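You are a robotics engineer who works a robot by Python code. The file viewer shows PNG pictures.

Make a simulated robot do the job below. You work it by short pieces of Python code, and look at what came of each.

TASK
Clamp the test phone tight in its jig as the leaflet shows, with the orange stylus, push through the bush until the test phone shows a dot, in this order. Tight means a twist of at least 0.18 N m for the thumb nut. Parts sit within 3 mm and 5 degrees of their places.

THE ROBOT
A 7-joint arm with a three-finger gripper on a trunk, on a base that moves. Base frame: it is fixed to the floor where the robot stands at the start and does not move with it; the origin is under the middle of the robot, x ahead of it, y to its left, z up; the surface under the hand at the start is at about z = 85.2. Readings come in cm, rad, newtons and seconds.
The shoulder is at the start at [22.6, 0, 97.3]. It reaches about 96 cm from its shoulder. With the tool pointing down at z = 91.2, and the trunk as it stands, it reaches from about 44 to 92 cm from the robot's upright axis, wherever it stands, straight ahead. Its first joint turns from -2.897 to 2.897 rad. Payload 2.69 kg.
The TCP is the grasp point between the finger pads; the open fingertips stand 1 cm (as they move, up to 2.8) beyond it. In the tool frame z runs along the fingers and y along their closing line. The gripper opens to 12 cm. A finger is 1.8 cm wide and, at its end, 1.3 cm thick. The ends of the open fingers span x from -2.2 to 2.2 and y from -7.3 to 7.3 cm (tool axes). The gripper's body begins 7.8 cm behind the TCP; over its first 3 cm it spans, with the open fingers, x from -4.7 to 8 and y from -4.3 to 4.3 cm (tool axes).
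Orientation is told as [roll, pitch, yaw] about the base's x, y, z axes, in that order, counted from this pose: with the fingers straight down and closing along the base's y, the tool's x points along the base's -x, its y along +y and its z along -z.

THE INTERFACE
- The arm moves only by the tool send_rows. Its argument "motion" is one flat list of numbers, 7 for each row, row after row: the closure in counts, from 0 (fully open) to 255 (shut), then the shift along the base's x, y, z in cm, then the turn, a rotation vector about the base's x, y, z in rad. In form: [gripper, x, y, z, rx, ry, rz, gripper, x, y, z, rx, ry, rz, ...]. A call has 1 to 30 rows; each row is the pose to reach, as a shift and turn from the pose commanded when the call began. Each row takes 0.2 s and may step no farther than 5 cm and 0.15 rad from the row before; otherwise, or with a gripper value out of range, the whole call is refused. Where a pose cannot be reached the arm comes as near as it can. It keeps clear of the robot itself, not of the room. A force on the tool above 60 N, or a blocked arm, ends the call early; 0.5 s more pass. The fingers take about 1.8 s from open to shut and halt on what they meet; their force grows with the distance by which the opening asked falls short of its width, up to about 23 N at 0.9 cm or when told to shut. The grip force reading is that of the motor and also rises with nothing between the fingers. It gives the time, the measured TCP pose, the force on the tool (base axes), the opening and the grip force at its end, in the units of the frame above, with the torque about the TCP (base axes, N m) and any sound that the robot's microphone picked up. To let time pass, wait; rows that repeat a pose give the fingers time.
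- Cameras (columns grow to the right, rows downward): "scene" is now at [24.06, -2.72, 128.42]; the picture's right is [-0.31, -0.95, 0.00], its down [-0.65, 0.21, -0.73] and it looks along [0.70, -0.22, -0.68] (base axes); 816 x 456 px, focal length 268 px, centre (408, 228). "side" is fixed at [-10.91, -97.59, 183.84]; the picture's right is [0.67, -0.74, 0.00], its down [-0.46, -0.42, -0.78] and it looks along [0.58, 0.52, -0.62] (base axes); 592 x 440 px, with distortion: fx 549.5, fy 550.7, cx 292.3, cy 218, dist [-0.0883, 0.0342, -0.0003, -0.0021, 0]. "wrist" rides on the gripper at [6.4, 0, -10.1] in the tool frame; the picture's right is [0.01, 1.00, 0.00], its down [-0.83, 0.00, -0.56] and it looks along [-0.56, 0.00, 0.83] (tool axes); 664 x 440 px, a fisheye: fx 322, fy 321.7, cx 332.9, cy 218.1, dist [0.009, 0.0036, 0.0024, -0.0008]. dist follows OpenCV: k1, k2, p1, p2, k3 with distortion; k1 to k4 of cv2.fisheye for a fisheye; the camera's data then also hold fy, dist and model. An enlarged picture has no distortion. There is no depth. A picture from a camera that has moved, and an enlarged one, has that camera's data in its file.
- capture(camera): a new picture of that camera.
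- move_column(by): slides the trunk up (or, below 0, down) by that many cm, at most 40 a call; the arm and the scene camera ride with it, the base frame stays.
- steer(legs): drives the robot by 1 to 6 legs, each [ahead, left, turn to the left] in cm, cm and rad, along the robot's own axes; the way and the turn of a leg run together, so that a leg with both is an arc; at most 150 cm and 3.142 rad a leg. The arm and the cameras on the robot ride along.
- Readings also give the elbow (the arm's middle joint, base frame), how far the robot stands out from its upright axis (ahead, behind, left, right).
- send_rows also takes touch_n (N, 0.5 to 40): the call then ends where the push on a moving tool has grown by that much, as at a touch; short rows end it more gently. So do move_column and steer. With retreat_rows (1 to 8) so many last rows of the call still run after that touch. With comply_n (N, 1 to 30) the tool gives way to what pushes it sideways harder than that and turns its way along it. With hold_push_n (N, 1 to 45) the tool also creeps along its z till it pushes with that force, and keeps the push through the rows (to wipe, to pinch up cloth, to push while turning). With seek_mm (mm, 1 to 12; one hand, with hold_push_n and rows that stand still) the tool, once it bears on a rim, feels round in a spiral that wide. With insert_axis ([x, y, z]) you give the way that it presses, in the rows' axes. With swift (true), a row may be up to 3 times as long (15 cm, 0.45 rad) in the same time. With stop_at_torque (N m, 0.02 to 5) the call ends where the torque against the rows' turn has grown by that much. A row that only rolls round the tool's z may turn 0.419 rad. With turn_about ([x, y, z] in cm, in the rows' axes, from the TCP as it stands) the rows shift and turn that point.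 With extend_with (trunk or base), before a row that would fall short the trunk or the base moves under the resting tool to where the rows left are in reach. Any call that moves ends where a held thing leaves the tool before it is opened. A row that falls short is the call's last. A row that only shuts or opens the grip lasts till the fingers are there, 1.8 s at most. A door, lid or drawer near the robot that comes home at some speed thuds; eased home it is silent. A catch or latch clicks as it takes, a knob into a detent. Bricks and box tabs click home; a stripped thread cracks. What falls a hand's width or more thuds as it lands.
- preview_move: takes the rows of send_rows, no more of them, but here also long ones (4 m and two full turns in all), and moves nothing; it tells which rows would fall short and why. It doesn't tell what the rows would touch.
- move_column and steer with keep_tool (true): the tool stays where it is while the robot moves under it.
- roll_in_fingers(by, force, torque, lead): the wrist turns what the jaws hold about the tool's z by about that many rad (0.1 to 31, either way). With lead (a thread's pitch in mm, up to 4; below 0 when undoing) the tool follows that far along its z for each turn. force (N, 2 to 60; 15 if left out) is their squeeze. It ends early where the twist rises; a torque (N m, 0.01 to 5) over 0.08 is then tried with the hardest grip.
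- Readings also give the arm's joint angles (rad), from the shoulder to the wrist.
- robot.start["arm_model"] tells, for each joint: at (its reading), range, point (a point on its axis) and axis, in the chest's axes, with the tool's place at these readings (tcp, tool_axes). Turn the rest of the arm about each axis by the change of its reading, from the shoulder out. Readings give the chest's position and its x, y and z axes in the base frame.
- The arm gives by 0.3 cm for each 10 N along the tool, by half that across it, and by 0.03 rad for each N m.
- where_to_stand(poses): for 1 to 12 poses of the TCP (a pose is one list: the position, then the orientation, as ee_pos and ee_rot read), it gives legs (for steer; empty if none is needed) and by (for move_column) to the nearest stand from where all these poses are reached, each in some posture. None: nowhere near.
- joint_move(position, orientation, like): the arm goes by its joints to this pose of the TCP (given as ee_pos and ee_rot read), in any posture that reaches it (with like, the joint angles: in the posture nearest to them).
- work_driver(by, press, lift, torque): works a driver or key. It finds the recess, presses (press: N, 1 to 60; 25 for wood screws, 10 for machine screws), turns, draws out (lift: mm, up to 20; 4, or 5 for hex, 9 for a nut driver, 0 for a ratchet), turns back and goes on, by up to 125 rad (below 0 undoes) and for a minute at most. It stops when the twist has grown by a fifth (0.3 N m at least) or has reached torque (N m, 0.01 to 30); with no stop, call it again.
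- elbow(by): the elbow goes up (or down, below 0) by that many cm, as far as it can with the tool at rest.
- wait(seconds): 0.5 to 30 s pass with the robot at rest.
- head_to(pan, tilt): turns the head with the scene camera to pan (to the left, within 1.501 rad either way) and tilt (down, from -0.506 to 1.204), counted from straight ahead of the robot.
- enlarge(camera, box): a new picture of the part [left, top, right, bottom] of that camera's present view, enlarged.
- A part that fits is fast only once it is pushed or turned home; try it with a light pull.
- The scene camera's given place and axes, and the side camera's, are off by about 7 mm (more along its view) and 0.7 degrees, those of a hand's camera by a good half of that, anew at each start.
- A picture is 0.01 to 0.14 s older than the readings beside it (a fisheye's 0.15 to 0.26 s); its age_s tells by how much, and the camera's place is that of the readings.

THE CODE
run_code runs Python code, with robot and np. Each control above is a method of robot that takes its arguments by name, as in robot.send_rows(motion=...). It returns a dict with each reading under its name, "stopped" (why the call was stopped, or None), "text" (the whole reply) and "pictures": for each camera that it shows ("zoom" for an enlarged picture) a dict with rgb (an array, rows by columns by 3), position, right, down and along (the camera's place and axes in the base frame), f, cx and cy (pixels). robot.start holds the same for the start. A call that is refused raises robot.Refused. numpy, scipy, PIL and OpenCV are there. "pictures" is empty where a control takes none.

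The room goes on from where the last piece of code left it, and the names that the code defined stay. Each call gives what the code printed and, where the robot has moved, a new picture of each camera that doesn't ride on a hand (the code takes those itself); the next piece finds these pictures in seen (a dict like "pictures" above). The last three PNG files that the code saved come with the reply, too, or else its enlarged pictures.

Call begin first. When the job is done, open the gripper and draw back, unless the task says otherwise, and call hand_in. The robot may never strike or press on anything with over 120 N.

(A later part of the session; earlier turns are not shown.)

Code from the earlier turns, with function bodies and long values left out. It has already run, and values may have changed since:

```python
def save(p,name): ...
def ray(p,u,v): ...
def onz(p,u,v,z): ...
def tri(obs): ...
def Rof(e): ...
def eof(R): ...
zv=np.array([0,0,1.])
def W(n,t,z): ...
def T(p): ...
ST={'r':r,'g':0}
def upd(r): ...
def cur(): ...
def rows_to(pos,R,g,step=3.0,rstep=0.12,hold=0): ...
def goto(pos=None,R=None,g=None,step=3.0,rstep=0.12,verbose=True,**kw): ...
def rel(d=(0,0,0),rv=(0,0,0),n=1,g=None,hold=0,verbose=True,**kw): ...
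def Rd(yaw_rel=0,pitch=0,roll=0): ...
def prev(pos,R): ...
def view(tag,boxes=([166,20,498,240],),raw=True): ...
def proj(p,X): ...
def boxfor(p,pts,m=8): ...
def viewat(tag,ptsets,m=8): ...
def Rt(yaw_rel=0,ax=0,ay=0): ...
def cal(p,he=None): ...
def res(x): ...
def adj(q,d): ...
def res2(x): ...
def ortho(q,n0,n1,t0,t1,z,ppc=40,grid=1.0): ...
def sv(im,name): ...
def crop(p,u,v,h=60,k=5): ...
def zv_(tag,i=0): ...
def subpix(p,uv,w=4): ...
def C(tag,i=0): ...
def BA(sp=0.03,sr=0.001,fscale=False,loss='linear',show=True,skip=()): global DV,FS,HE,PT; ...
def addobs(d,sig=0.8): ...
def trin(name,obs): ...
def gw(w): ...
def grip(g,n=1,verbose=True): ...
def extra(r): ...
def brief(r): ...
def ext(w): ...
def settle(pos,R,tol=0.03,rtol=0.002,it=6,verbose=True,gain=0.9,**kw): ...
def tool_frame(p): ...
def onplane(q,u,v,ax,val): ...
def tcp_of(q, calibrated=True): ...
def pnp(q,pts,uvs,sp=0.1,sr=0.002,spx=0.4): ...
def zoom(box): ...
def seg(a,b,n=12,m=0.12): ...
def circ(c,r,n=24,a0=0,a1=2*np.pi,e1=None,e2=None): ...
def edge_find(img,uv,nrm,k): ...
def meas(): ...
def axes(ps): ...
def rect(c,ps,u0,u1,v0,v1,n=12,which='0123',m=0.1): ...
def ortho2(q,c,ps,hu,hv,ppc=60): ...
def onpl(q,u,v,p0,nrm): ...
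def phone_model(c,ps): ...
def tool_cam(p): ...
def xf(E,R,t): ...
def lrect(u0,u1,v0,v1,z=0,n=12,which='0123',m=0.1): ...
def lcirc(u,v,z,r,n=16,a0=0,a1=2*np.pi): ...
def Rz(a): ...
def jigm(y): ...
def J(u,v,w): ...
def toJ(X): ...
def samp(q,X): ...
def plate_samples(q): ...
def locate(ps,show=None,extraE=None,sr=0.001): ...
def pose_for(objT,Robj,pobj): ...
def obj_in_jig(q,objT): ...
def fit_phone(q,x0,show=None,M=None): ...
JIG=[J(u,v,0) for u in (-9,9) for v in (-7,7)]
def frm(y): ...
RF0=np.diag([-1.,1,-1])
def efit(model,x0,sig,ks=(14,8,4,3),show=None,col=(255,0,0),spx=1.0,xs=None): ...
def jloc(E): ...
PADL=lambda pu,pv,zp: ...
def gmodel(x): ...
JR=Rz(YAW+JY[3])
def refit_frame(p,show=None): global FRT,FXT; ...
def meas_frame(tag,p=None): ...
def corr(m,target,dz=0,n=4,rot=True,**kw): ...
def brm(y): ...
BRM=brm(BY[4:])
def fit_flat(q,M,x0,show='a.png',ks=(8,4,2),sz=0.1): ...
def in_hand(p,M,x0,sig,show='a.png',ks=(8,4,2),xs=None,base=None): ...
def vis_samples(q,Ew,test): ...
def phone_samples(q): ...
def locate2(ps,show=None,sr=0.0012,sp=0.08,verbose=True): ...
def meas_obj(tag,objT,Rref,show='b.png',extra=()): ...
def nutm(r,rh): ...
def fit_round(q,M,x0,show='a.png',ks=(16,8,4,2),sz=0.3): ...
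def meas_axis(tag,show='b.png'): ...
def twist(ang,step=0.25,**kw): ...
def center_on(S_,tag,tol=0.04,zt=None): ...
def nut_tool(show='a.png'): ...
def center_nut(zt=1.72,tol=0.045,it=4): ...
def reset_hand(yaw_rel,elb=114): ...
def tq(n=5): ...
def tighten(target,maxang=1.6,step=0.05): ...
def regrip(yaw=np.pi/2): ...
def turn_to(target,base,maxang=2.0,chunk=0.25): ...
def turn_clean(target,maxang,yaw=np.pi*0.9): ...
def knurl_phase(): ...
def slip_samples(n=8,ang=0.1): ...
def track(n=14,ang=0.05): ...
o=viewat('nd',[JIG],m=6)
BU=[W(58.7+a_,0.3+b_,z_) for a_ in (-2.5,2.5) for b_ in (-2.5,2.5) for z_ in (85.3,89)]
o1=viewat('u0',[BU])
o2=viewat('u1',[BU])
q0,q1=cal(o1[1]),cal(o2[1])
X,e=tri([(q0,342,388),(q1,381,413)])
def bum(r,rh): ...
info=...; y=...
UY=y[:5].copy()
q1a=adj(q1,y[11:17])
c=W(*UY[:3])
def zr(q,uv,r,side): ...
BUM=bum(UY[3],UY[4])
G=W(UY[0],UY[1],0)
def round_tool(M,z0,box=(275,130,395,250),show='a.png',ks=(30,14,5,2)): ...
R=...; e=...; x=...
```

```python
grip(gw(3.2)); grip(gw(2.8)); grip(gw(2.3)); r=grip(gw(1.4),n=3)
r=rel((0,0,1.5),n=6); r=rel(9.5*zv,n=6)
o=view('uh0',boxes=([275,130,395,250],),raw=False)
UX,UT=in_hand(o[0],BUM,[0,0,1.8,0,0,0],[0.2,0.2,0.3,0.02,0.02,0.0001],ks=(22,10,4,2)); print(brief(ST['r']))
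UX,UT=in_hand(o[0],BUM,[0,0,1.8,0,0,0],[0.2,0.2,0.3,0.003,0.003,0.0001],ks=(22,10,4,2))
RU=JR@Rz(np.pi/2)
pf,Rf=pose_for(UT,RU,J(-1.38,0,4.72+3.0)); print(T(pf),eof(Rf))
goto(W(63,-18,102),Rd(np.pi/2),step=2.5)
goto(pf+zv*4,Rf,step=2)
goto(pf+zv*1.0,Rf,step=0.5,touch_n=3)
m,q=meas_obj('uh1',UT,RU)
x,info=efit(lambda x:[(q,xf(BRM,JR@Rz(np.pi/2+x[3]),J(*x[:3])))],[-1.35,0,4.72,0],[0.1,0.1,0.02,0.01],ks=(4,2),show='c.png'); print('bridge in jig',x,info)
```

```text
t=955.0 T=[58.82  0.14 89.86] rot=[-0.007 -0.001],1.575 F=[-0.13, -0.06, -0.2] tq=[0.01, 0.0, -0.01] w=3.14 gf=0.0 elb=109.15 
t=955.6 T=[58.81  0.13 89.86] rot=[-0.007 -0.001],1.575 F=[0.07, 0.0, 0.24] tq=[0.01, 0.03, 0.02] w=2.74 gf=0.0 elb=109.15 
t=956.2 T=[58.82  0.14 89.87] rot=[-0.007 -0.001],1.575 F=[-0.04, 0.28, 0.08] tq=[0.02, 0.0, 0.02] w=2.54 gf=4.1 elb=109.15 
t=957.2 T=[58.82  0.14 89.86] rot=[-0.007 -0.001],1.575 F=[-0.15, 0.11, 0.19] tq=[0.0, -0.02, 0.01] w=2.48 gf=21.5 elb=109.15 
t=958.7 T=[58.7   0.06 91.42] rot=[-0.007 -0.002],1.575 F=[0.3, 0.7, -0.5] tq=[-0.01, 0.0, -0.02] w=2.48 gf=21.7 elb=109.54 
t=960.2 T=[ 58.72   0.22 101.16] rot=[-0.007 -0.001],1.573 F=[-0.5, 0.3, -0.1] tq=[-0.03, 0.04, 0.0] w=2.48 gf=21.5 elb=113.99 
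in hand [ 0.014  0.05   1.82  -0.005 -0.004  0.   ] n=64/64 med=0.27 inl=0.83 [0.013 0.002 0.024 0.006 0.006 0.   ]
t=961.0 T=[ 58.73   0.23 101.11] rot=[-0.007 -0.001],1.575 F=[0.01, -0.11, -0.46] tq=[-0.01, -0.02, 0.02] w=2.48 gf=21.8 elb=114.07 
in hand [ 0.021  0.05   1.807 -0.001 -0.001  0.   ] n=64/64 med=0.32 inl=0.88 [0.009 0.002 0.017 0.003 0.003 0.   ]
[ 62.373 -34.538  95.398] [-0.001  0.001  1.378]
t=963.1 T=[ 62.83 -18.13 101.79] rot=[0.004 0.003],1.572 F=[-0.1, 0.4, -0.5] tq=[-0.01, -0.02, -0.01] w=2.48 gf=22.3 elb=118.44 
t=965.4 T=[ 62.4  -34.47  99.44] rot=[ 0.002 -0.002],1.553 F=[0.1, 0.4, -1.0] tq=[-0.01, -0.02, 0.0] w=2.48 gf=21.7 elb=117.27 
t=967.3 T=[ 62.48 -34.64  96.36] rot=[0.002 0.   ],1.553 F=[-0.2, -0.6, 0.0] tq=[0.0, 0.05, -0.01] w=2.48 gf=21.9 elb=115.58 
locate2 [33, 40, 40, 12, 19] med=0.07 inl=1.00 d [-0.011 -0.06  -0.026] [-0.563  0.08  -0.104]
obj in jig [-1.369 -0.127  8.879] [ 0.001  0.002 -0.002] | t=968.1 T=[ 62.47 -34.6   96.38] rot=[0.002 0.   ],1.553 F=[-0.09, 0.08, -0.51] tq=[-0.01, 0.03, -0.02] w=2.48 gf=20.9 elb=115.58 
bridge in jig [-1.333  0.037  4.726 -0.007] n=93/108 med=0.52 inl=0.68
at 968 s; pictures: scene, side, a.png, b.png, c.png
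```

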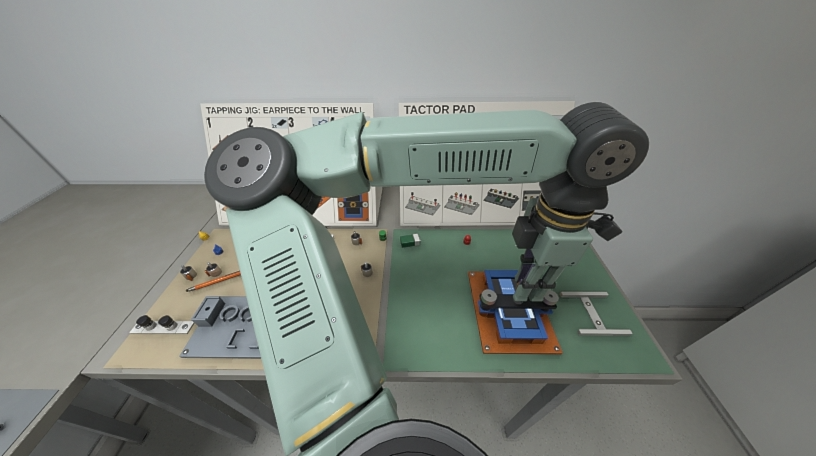

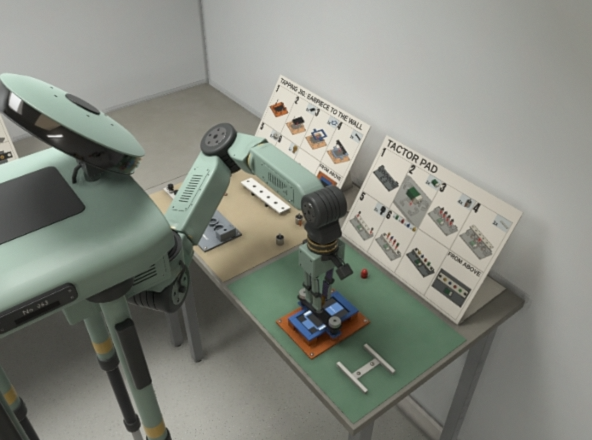

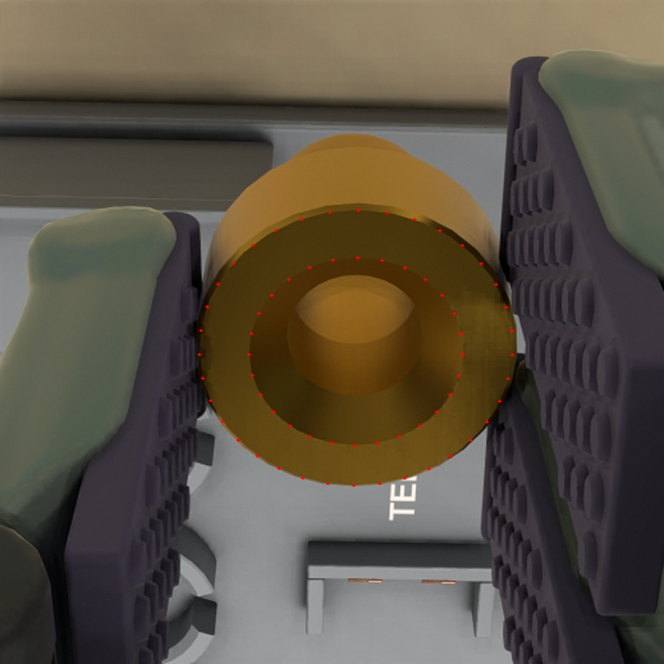

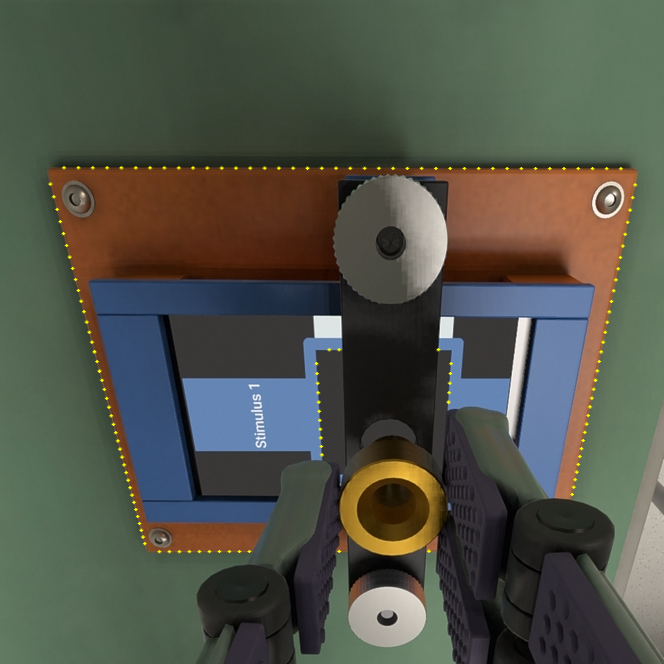

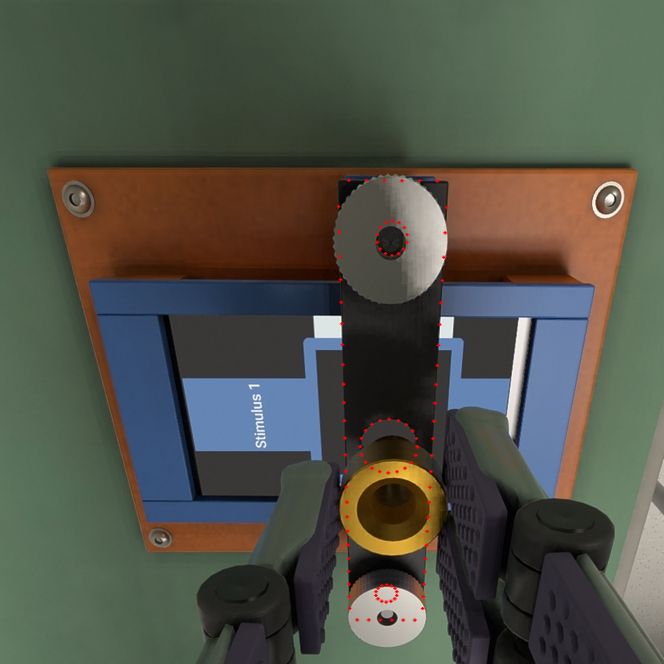

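```python
qn=locate2([zv_('nd')])[0]
BR2=np.vstack([lrect(-3.6,3.6,-1.28,1.28,which='23',n=16,m=0.02),lcirc(0,0,0,0.842,28)])
x,info=efit(lambda x:[(qq,xf(BR2,JR@Rz(np.pi/2+x[3]),J(*x[:3]))) for qq in (qn,)],[-1.35,0,4.72,0],[0.1,0.1,0.01,0.01],ks=(5,3,2),show='c.png'); print('hole in jig',x,info)
HJ=((x[0]-1.333)/2,(x[1]+0.037)/2); print(HJ)
r=corr(m,HJ,dz=8.0-m[0][2],n=8,touch_n=3)
m,q=meas_obj('uh2',UT,RU)
for k in range(4):
    if np.hypot(m[0][0]-HJ[0],m[0][1]-HJ[1])<0.045: break
    r=corr(m,HJ,dz=0,n=2,rot=False,hold=1,touch_n=3); m,q=meas_obj(f'uh3{k}',UT,RU)
save(zoom([285,120,385,220]),'a.png')
```

```text
locate2 [35, 33, 19, 26, 30] med=0.08 inl=1.00 d [ 0.079 -0.061  0.05 ] [-0.261 -0.554 -0.326]
hole in jig [-1.352  0.038  4.721 -0.002] n=60/60 med=0.57 inl=0.70
(np.float64(-1.342288548751964), np.float64(0.037367348883463034))
t=970.1 T=[ 62.41 -34.47  95.63] rot=[-0.006  0.   ],1.551 F=[-0.2, 0.8, -0.3] tq=[-0.05, -0.02, -0.03] w=2.48 gf=21.4 elb=115.66 
locate2 [33, 40, 38, 11, 18] med=0.05 inl=1.00 d [-0.091 -0.019 -0.055] [-0.352  0.165 -0.671]
obj in jig [-1.325  0.     8.027] [ 0.001 -0.006 -0.002] | t=970.9 T=[ 62.43 -34.46  95.65] rot=[-0.006  0.   ],1.551 F=[0.17, 0.04, -0.58] tq=[0.02, -0.01, 0.02] w=2.48 gf=21.8 elb=115.66
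at 971 s; pictures: scene, side, c.png, b.png, a.png
```

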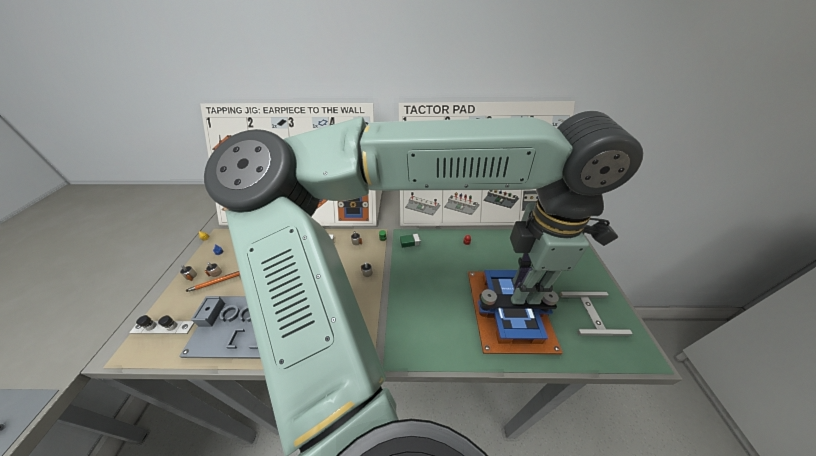

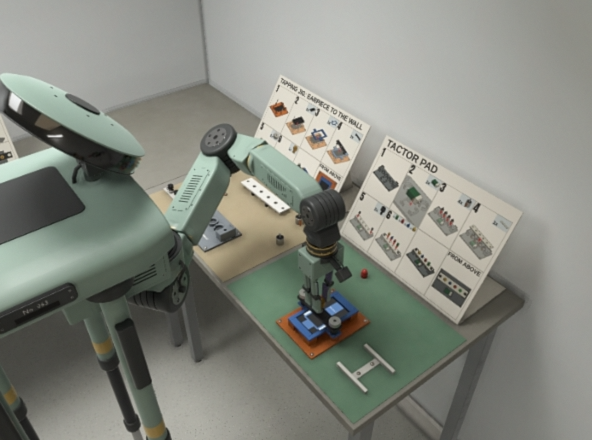

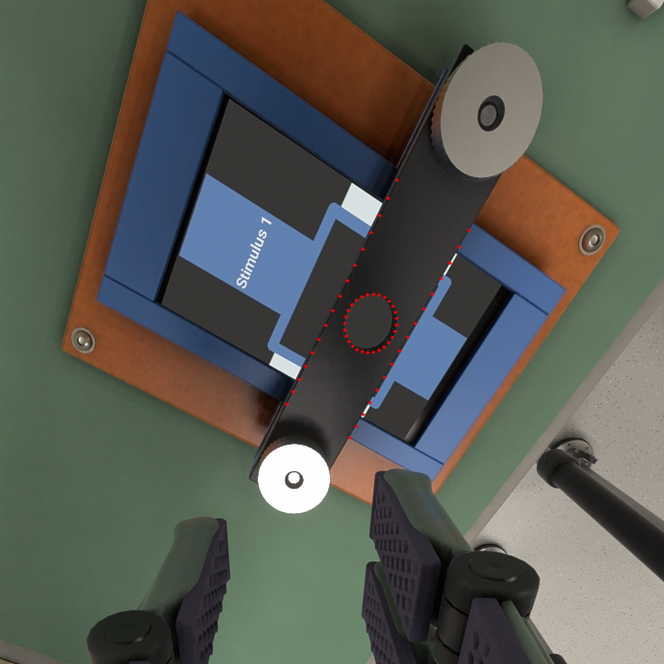

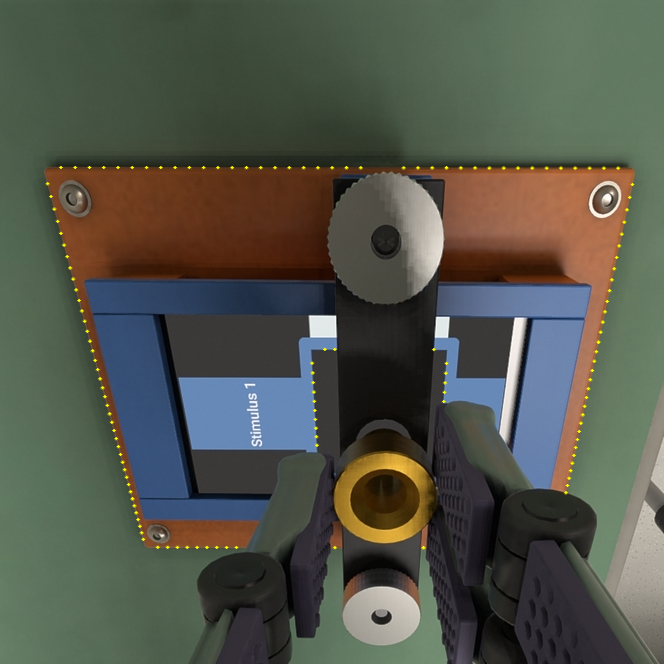

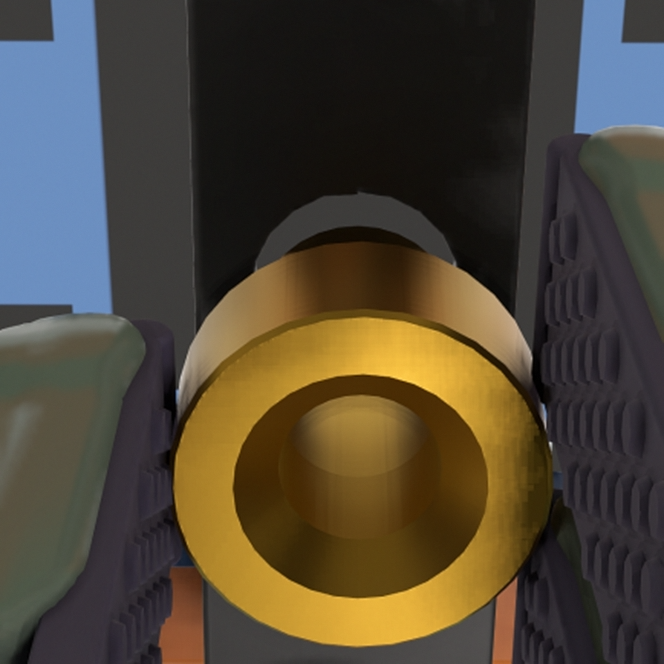

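```python
import inspect
m,q=meas_obj('b1',UT,RU)
print(m)
```

```text
locate2 [33, 40, 38, 11, 18] med=0.05 inl=1.00 d [-0.083 -0.019 -0.056] [-0.342  0.152 -0.768]
obj in jig [-1.326  0.     8.026] [ 0.001 -0.006 -0.003] | t=971.7 T=[ 62.43 -34.46  95.65] rot=[-0.006  0.   ],1.551 F=[0.15, 0.0, -0.29] tq=[-0.03, 0.02, 0.02] w=2.48 gf=21.8 elb=115.66 
(array([-1.326,  0.   ,  8.026]), array([ 0.001, -0.006, -0.003]), array([ 55.274, -45.059,  93.897]), array([[ 0.194, -0.981, -0.006],
       [ 0.981,  0.194,  0.001],
       [ 0.001, -0.006,  1.   ]]))
at 972 s; pictures: scene, side, b.png
```

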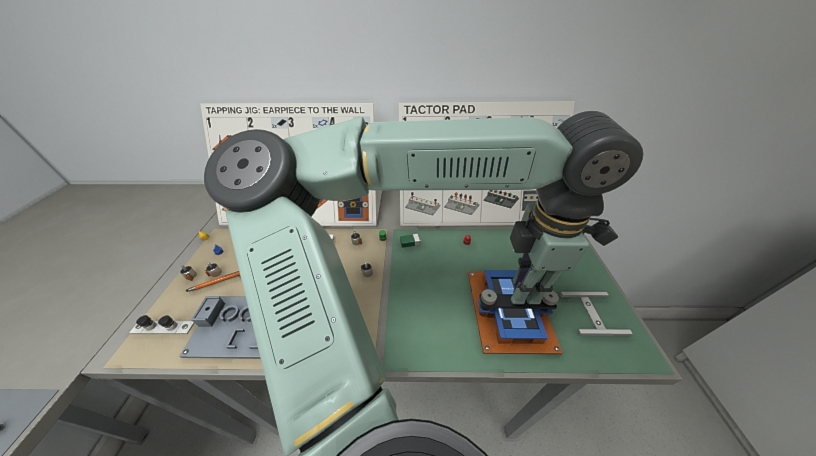

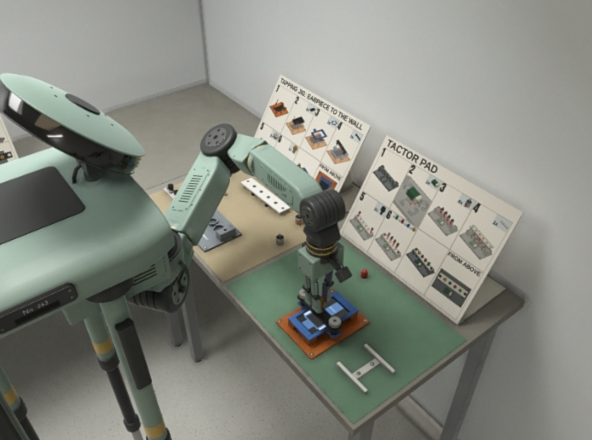

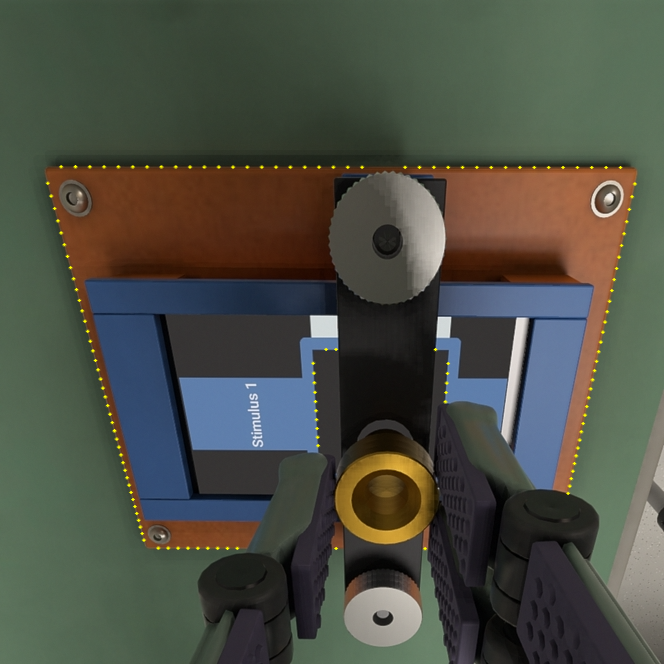

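```python
r=rel(-1.0*zv+JR@np.array([-0.01,0.03,0]),n=20,touch_n=3)
print(r['stopped'])
m,q=meas_obj('b2',UT,RU)
```

```text
t=974.9 T=[ 62.21 -34.3   95.12] rot=[-0.006  0.   ],1.551 F=[0.8, -0.9, -0.2] tq=[-0.02, -0.01, -0.04] w=2.48 gf=21.9 elb=115.42 stopped in row 13: the force on the tool changed by as much as was asked; the commanded pose now lies on the row's line, as far along as the tool got
stopped in row 13: the force on the tool changed by as much as was asked; the commanded pose now lies on the row's line, as far along as the tool got
locate2 [32, 40, 38, 10, 17] med=0.05 inl=1.00 d [-0.004 -0.132  0.048] [-0.562 -0.454 -0.669]
obj in jig [-1.401  0.072  7.544] [-0.    -0.007 -0.002] | t=975.7 T=[ 62.21 -34.3   95.12] rot=[-0.006  0.   ],1.551 F=[0.27, -0.87, 0.25] tq=[-0.02, -0.01, -0.03] w=2.48 gf=21.8 elb=115.42
at 976 s; pictures: scene, side, b.png
```

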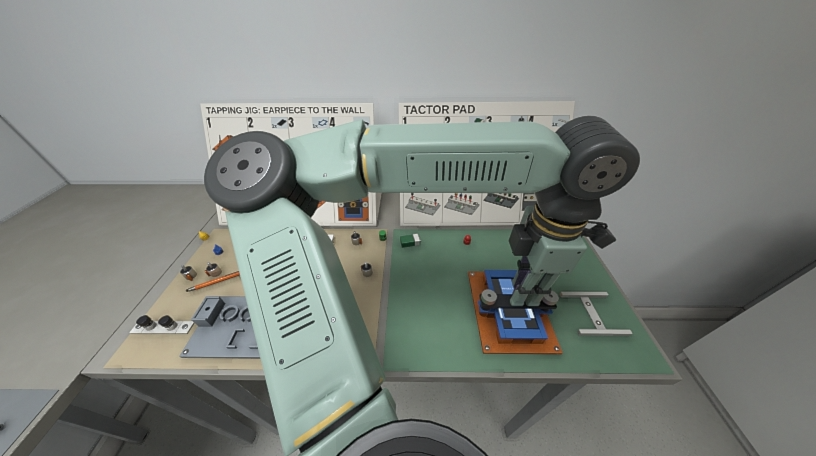

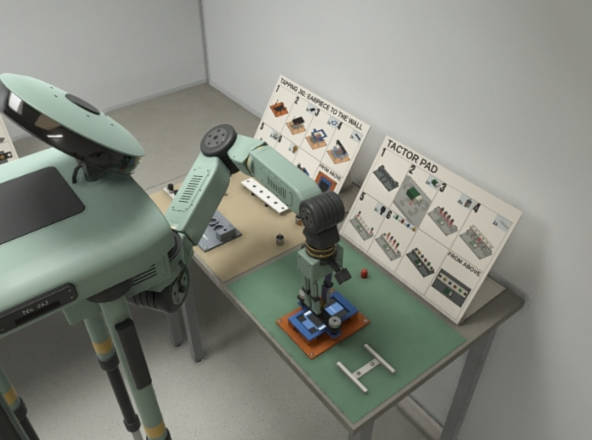

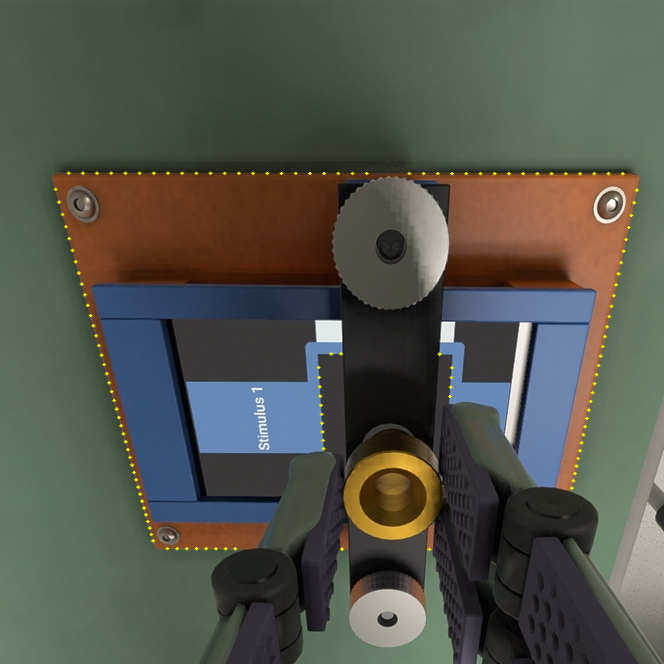

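```python
r=rel(-0.9*zv+JR@np.array([0.05,-0.05,0]),n=18,touch_n=4)
print(r['stopped'])
m,q=meas_obj('b3',UT,RU)
```

```text
t=979.4 T=[ 62.36 -34.42  94.39] rot=[-0.006  0.   ],1.551 F=[-0.4, -0.3, -0.4] tq=[-0.01, -0.01, 0.01] w=2.48 gf=22.2 elb=114.59 
None
locate2 [31, 40, 38, 8, 14] med=0.09 inl=1.00 d [ 0.032 -0.006  0.029] [ 0.213 -0.842  0.522]
obj in jig [-1.318  0.04   6.682] [-0.001 -0.006 -0.003] | t=980.2 T=[ 62.36 -34.42  94.38] rot=[-0.006  0.   ],1.551 F=[0.02, -0.12, -0.36] tq=[0.01, -0.04, 0.02] w=2.48 gf=21.8 elb=114.59
at 980 s; pictures: scene, side, b.png
```

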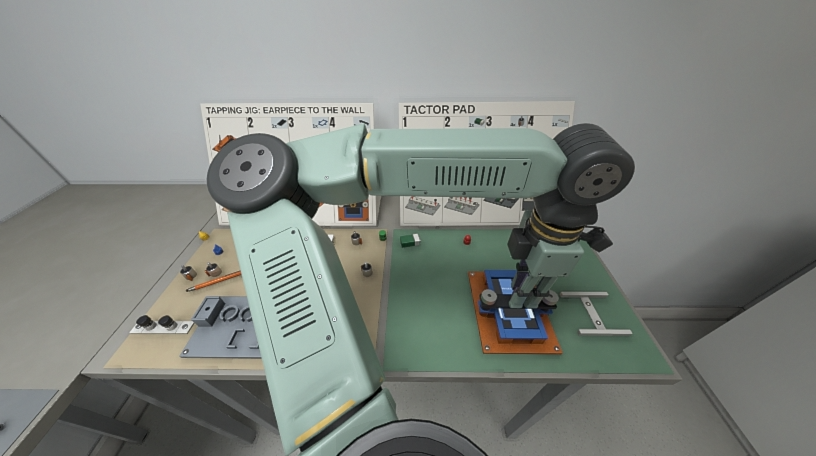

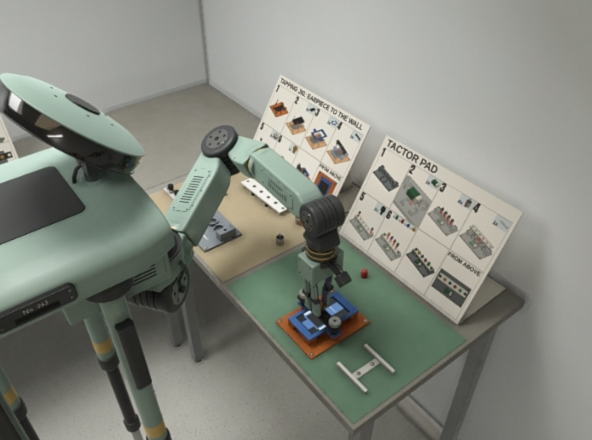

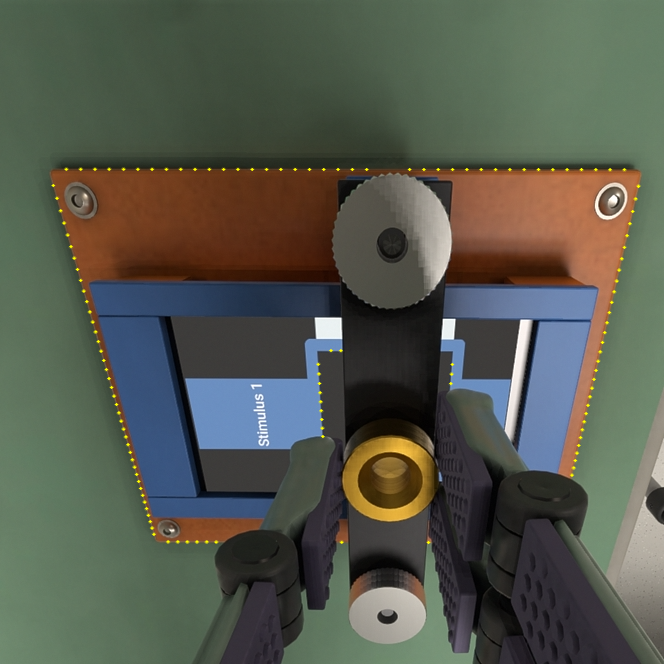

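```python
r=rel(-1.1*zv,n=25,touch_n=6)
print(r['stopped'])
m,q=meas_obj('b4',UT,RU)
```

```text
t=984.8 T=[ 62.43 -34.44  93.72] rot=[-0.006  0.   ],1.551 F=[-0.5, -0.2, 0.5] tq=[-0.04, 0.01, 0.04] w=2.48 gf=21.5 elb=114.72 heard: snap | stopped in row 20: the force on the tool changed by as much as was asked; the commanded pose now lies on the row's line, as far along as the tool got
stopped in row 20: the force on the tool changed by as much as was asked; the commanded pose now lies on the row's line, as far along as the tool got
locate2 [30, 29, 39, 8, 11] med=0.07 inl=1.00 d [-0.057  0.023  0.079] [-0.055  0.201 -0.528]
obj in jig [-1.33  -0.012  6.019] [ 0.    -0.006 -0.002] | t=985.6 T=[ 62.43 -34.44  93.72] rot=[-0.006  0.   ],1.551 F=[0.09, -0.31, 0.17] tq=[-0.05, 0.01, 0.01] w=2.48 gf=22.1 elb=114.72
at 986 s; pictures: scene, side, b.png
```

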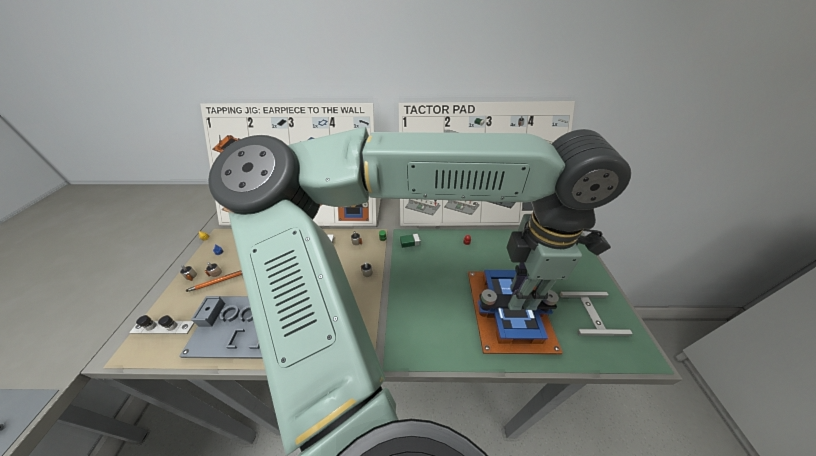

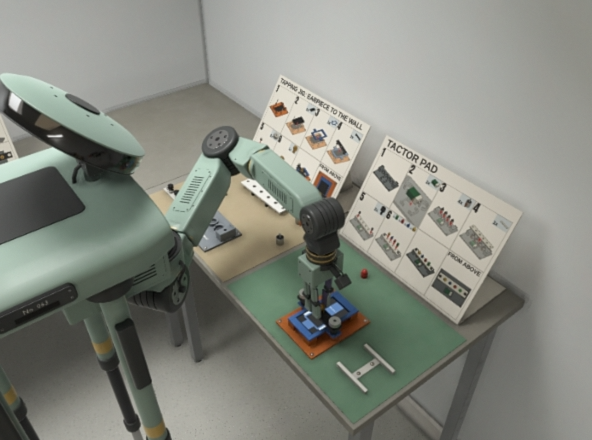

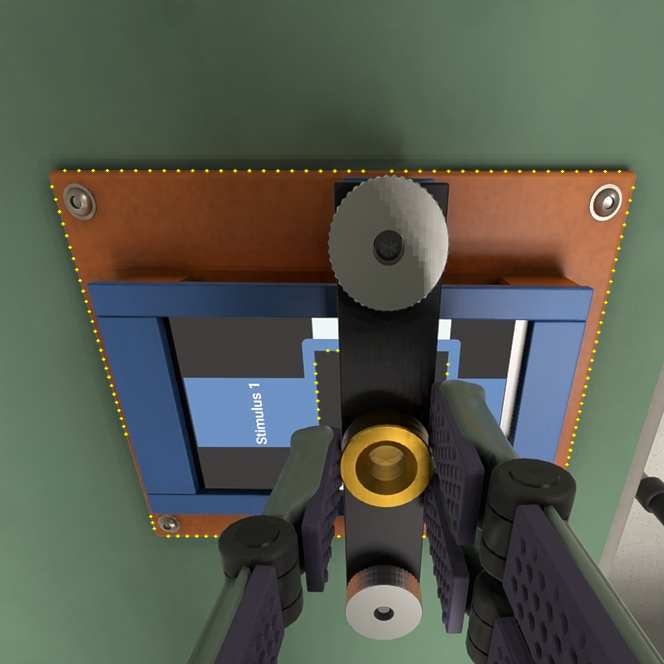

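```python
for i in range(3):
    r=rel(-0.12*zv,n=3,hold=2,touch_n=9)
    if r['stopped'] or r.get('mean force',r['contact_force'])[2]>6: break
r=upd(robot.wait(seconds=0.5)); print(brief(r))
m,q=meas_obj('b5',UT,RU)
```

```text
t=986.8 T=[ 62.43 -34.43  93.72] rot=[-0.007  0.005],1.554 F=[-0.66, -2.63, 4.66] tq=[0.0, -0.01, -0.01] w=2.48 gf=21.7 elb=114.56 
t=988.0 T=[ 62.43 -34.43  93.72] rot=[-0.006  0.005],1.554 F=[-2.61, -2.29, 7.29] tq=[-0.06, 0.06, 0.0] w=2.48 gf=21.8 elb=114.56 
t=988.5 T=[ 62.43 -34.43  93.72] rot=[-0.006  0.005],1.554 F=[-2.48, -1.85, 7.48] tq=[-0.04, 0.07, 0.02] w=2.48 gf=22.0 elb=114.56 
locate2 [30, 29, 38, 8, 11] med=0.08 inl=1.00 d [ 0.069 -0.038  0.066] [-0.417 -0.155 -0.63 ]
obj in jig [-1.334 -0.006  6.019] [-0.002 -0.007 -0.003] | t=989.3 T=[ 62.44 -34.43  93.72] rot=[-0.006  0.005],1.554 F=[-2.86, -2.0, 7.4] tq=[-0.06, 0.08, 0.0] w=2.48 gf=22.3 elb=114.56
at 989 s; pictures: scene, side, b.png
```

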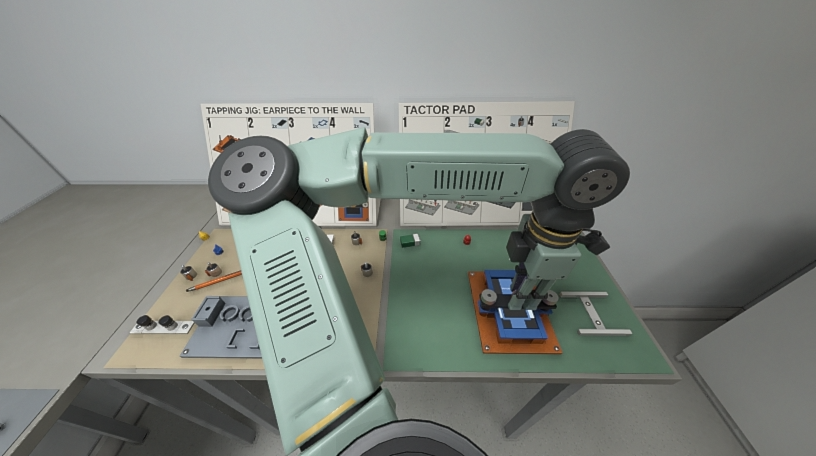

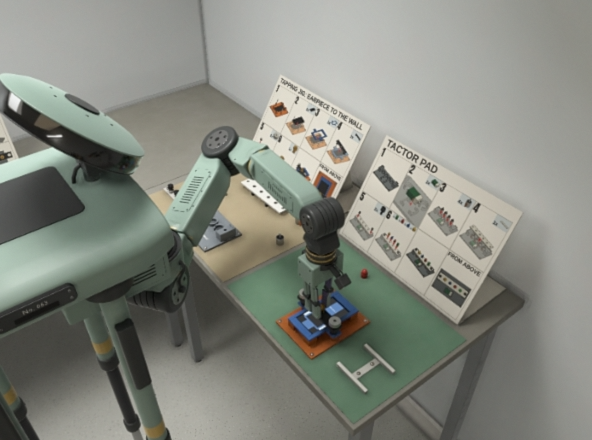

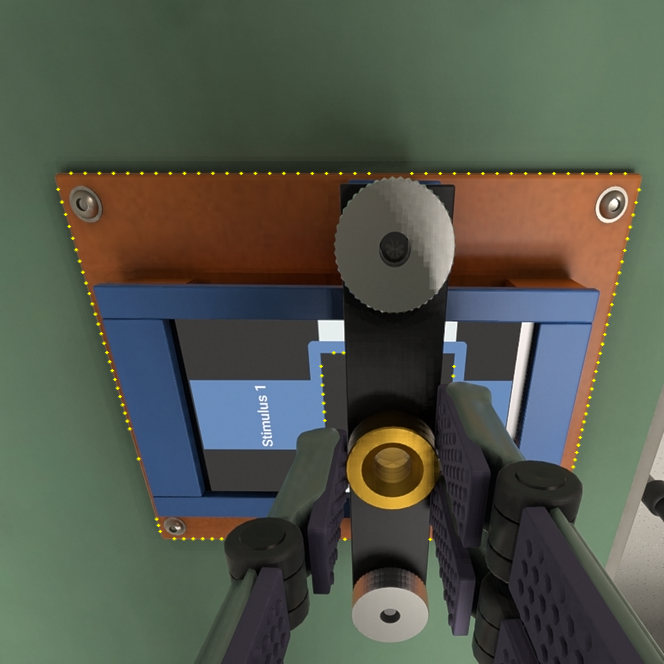

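```python
r=rel(0.22*zv,n=3,hold=2)
r=grip(gw(2.3),2); r=grip(gw(3.0),2); r=grip(gw(3.8),2)
r=rel(6*zv,n=6)
o=viewat('b6',[JIG,[J(-3,-2,4.5),J(0.5,2,6.2),J(-3,2,6.2),J(0.5,-2,4.5)]],m=6)
save(o[1],'a.png'); save(o[2],'b.png')
```

```text
t=990.3 T=[ 62.44 -34.44  93.72] rot=[-0.006  0.003],1.554 F=[-2.91, -0.06, 2.3] tq=[-0.07, 0.02, 0.01] w=2.48 gf=21.3 elb=114.55 
t=990.9 T=[ 62.45 -34.44  93.72] rot=[-0.004  0.001],1.562 F=[-2.51, 0.28, 0.55] tq=[0.01, 0.06, 0.0] w=2.52 gf=3.2 elb=114.79 
t=991.7 T=[ 62.56 -34.45  93.57] rot=[-0.004  0.001],1.562 F=[-1.0, 0.22, -0.16] tq=[0.01, 0.01, 0.02] w=2.98 gf=0.1 elb=114.6 
t=992.5 T=[ 62.56 -34.45  93.57] rot=[-0.004  0.001],1.562 F=[-0.31, 0.12, 0.05] tq=[-0.01, -0.03, -0.01] w=3.75 gf=0.0 elb=114.6 
t=994.1 T=[ 62.41 -34.39  99.65] rot=[-0.004  0.001],1.562 F=[0.7, 0.8, -0.6] tq=[0.04, 0.04, -0.01] w=3.75 gf=0.1 elb=117.33
at 995 s; pictures: scene, side, a.png, b.png
```

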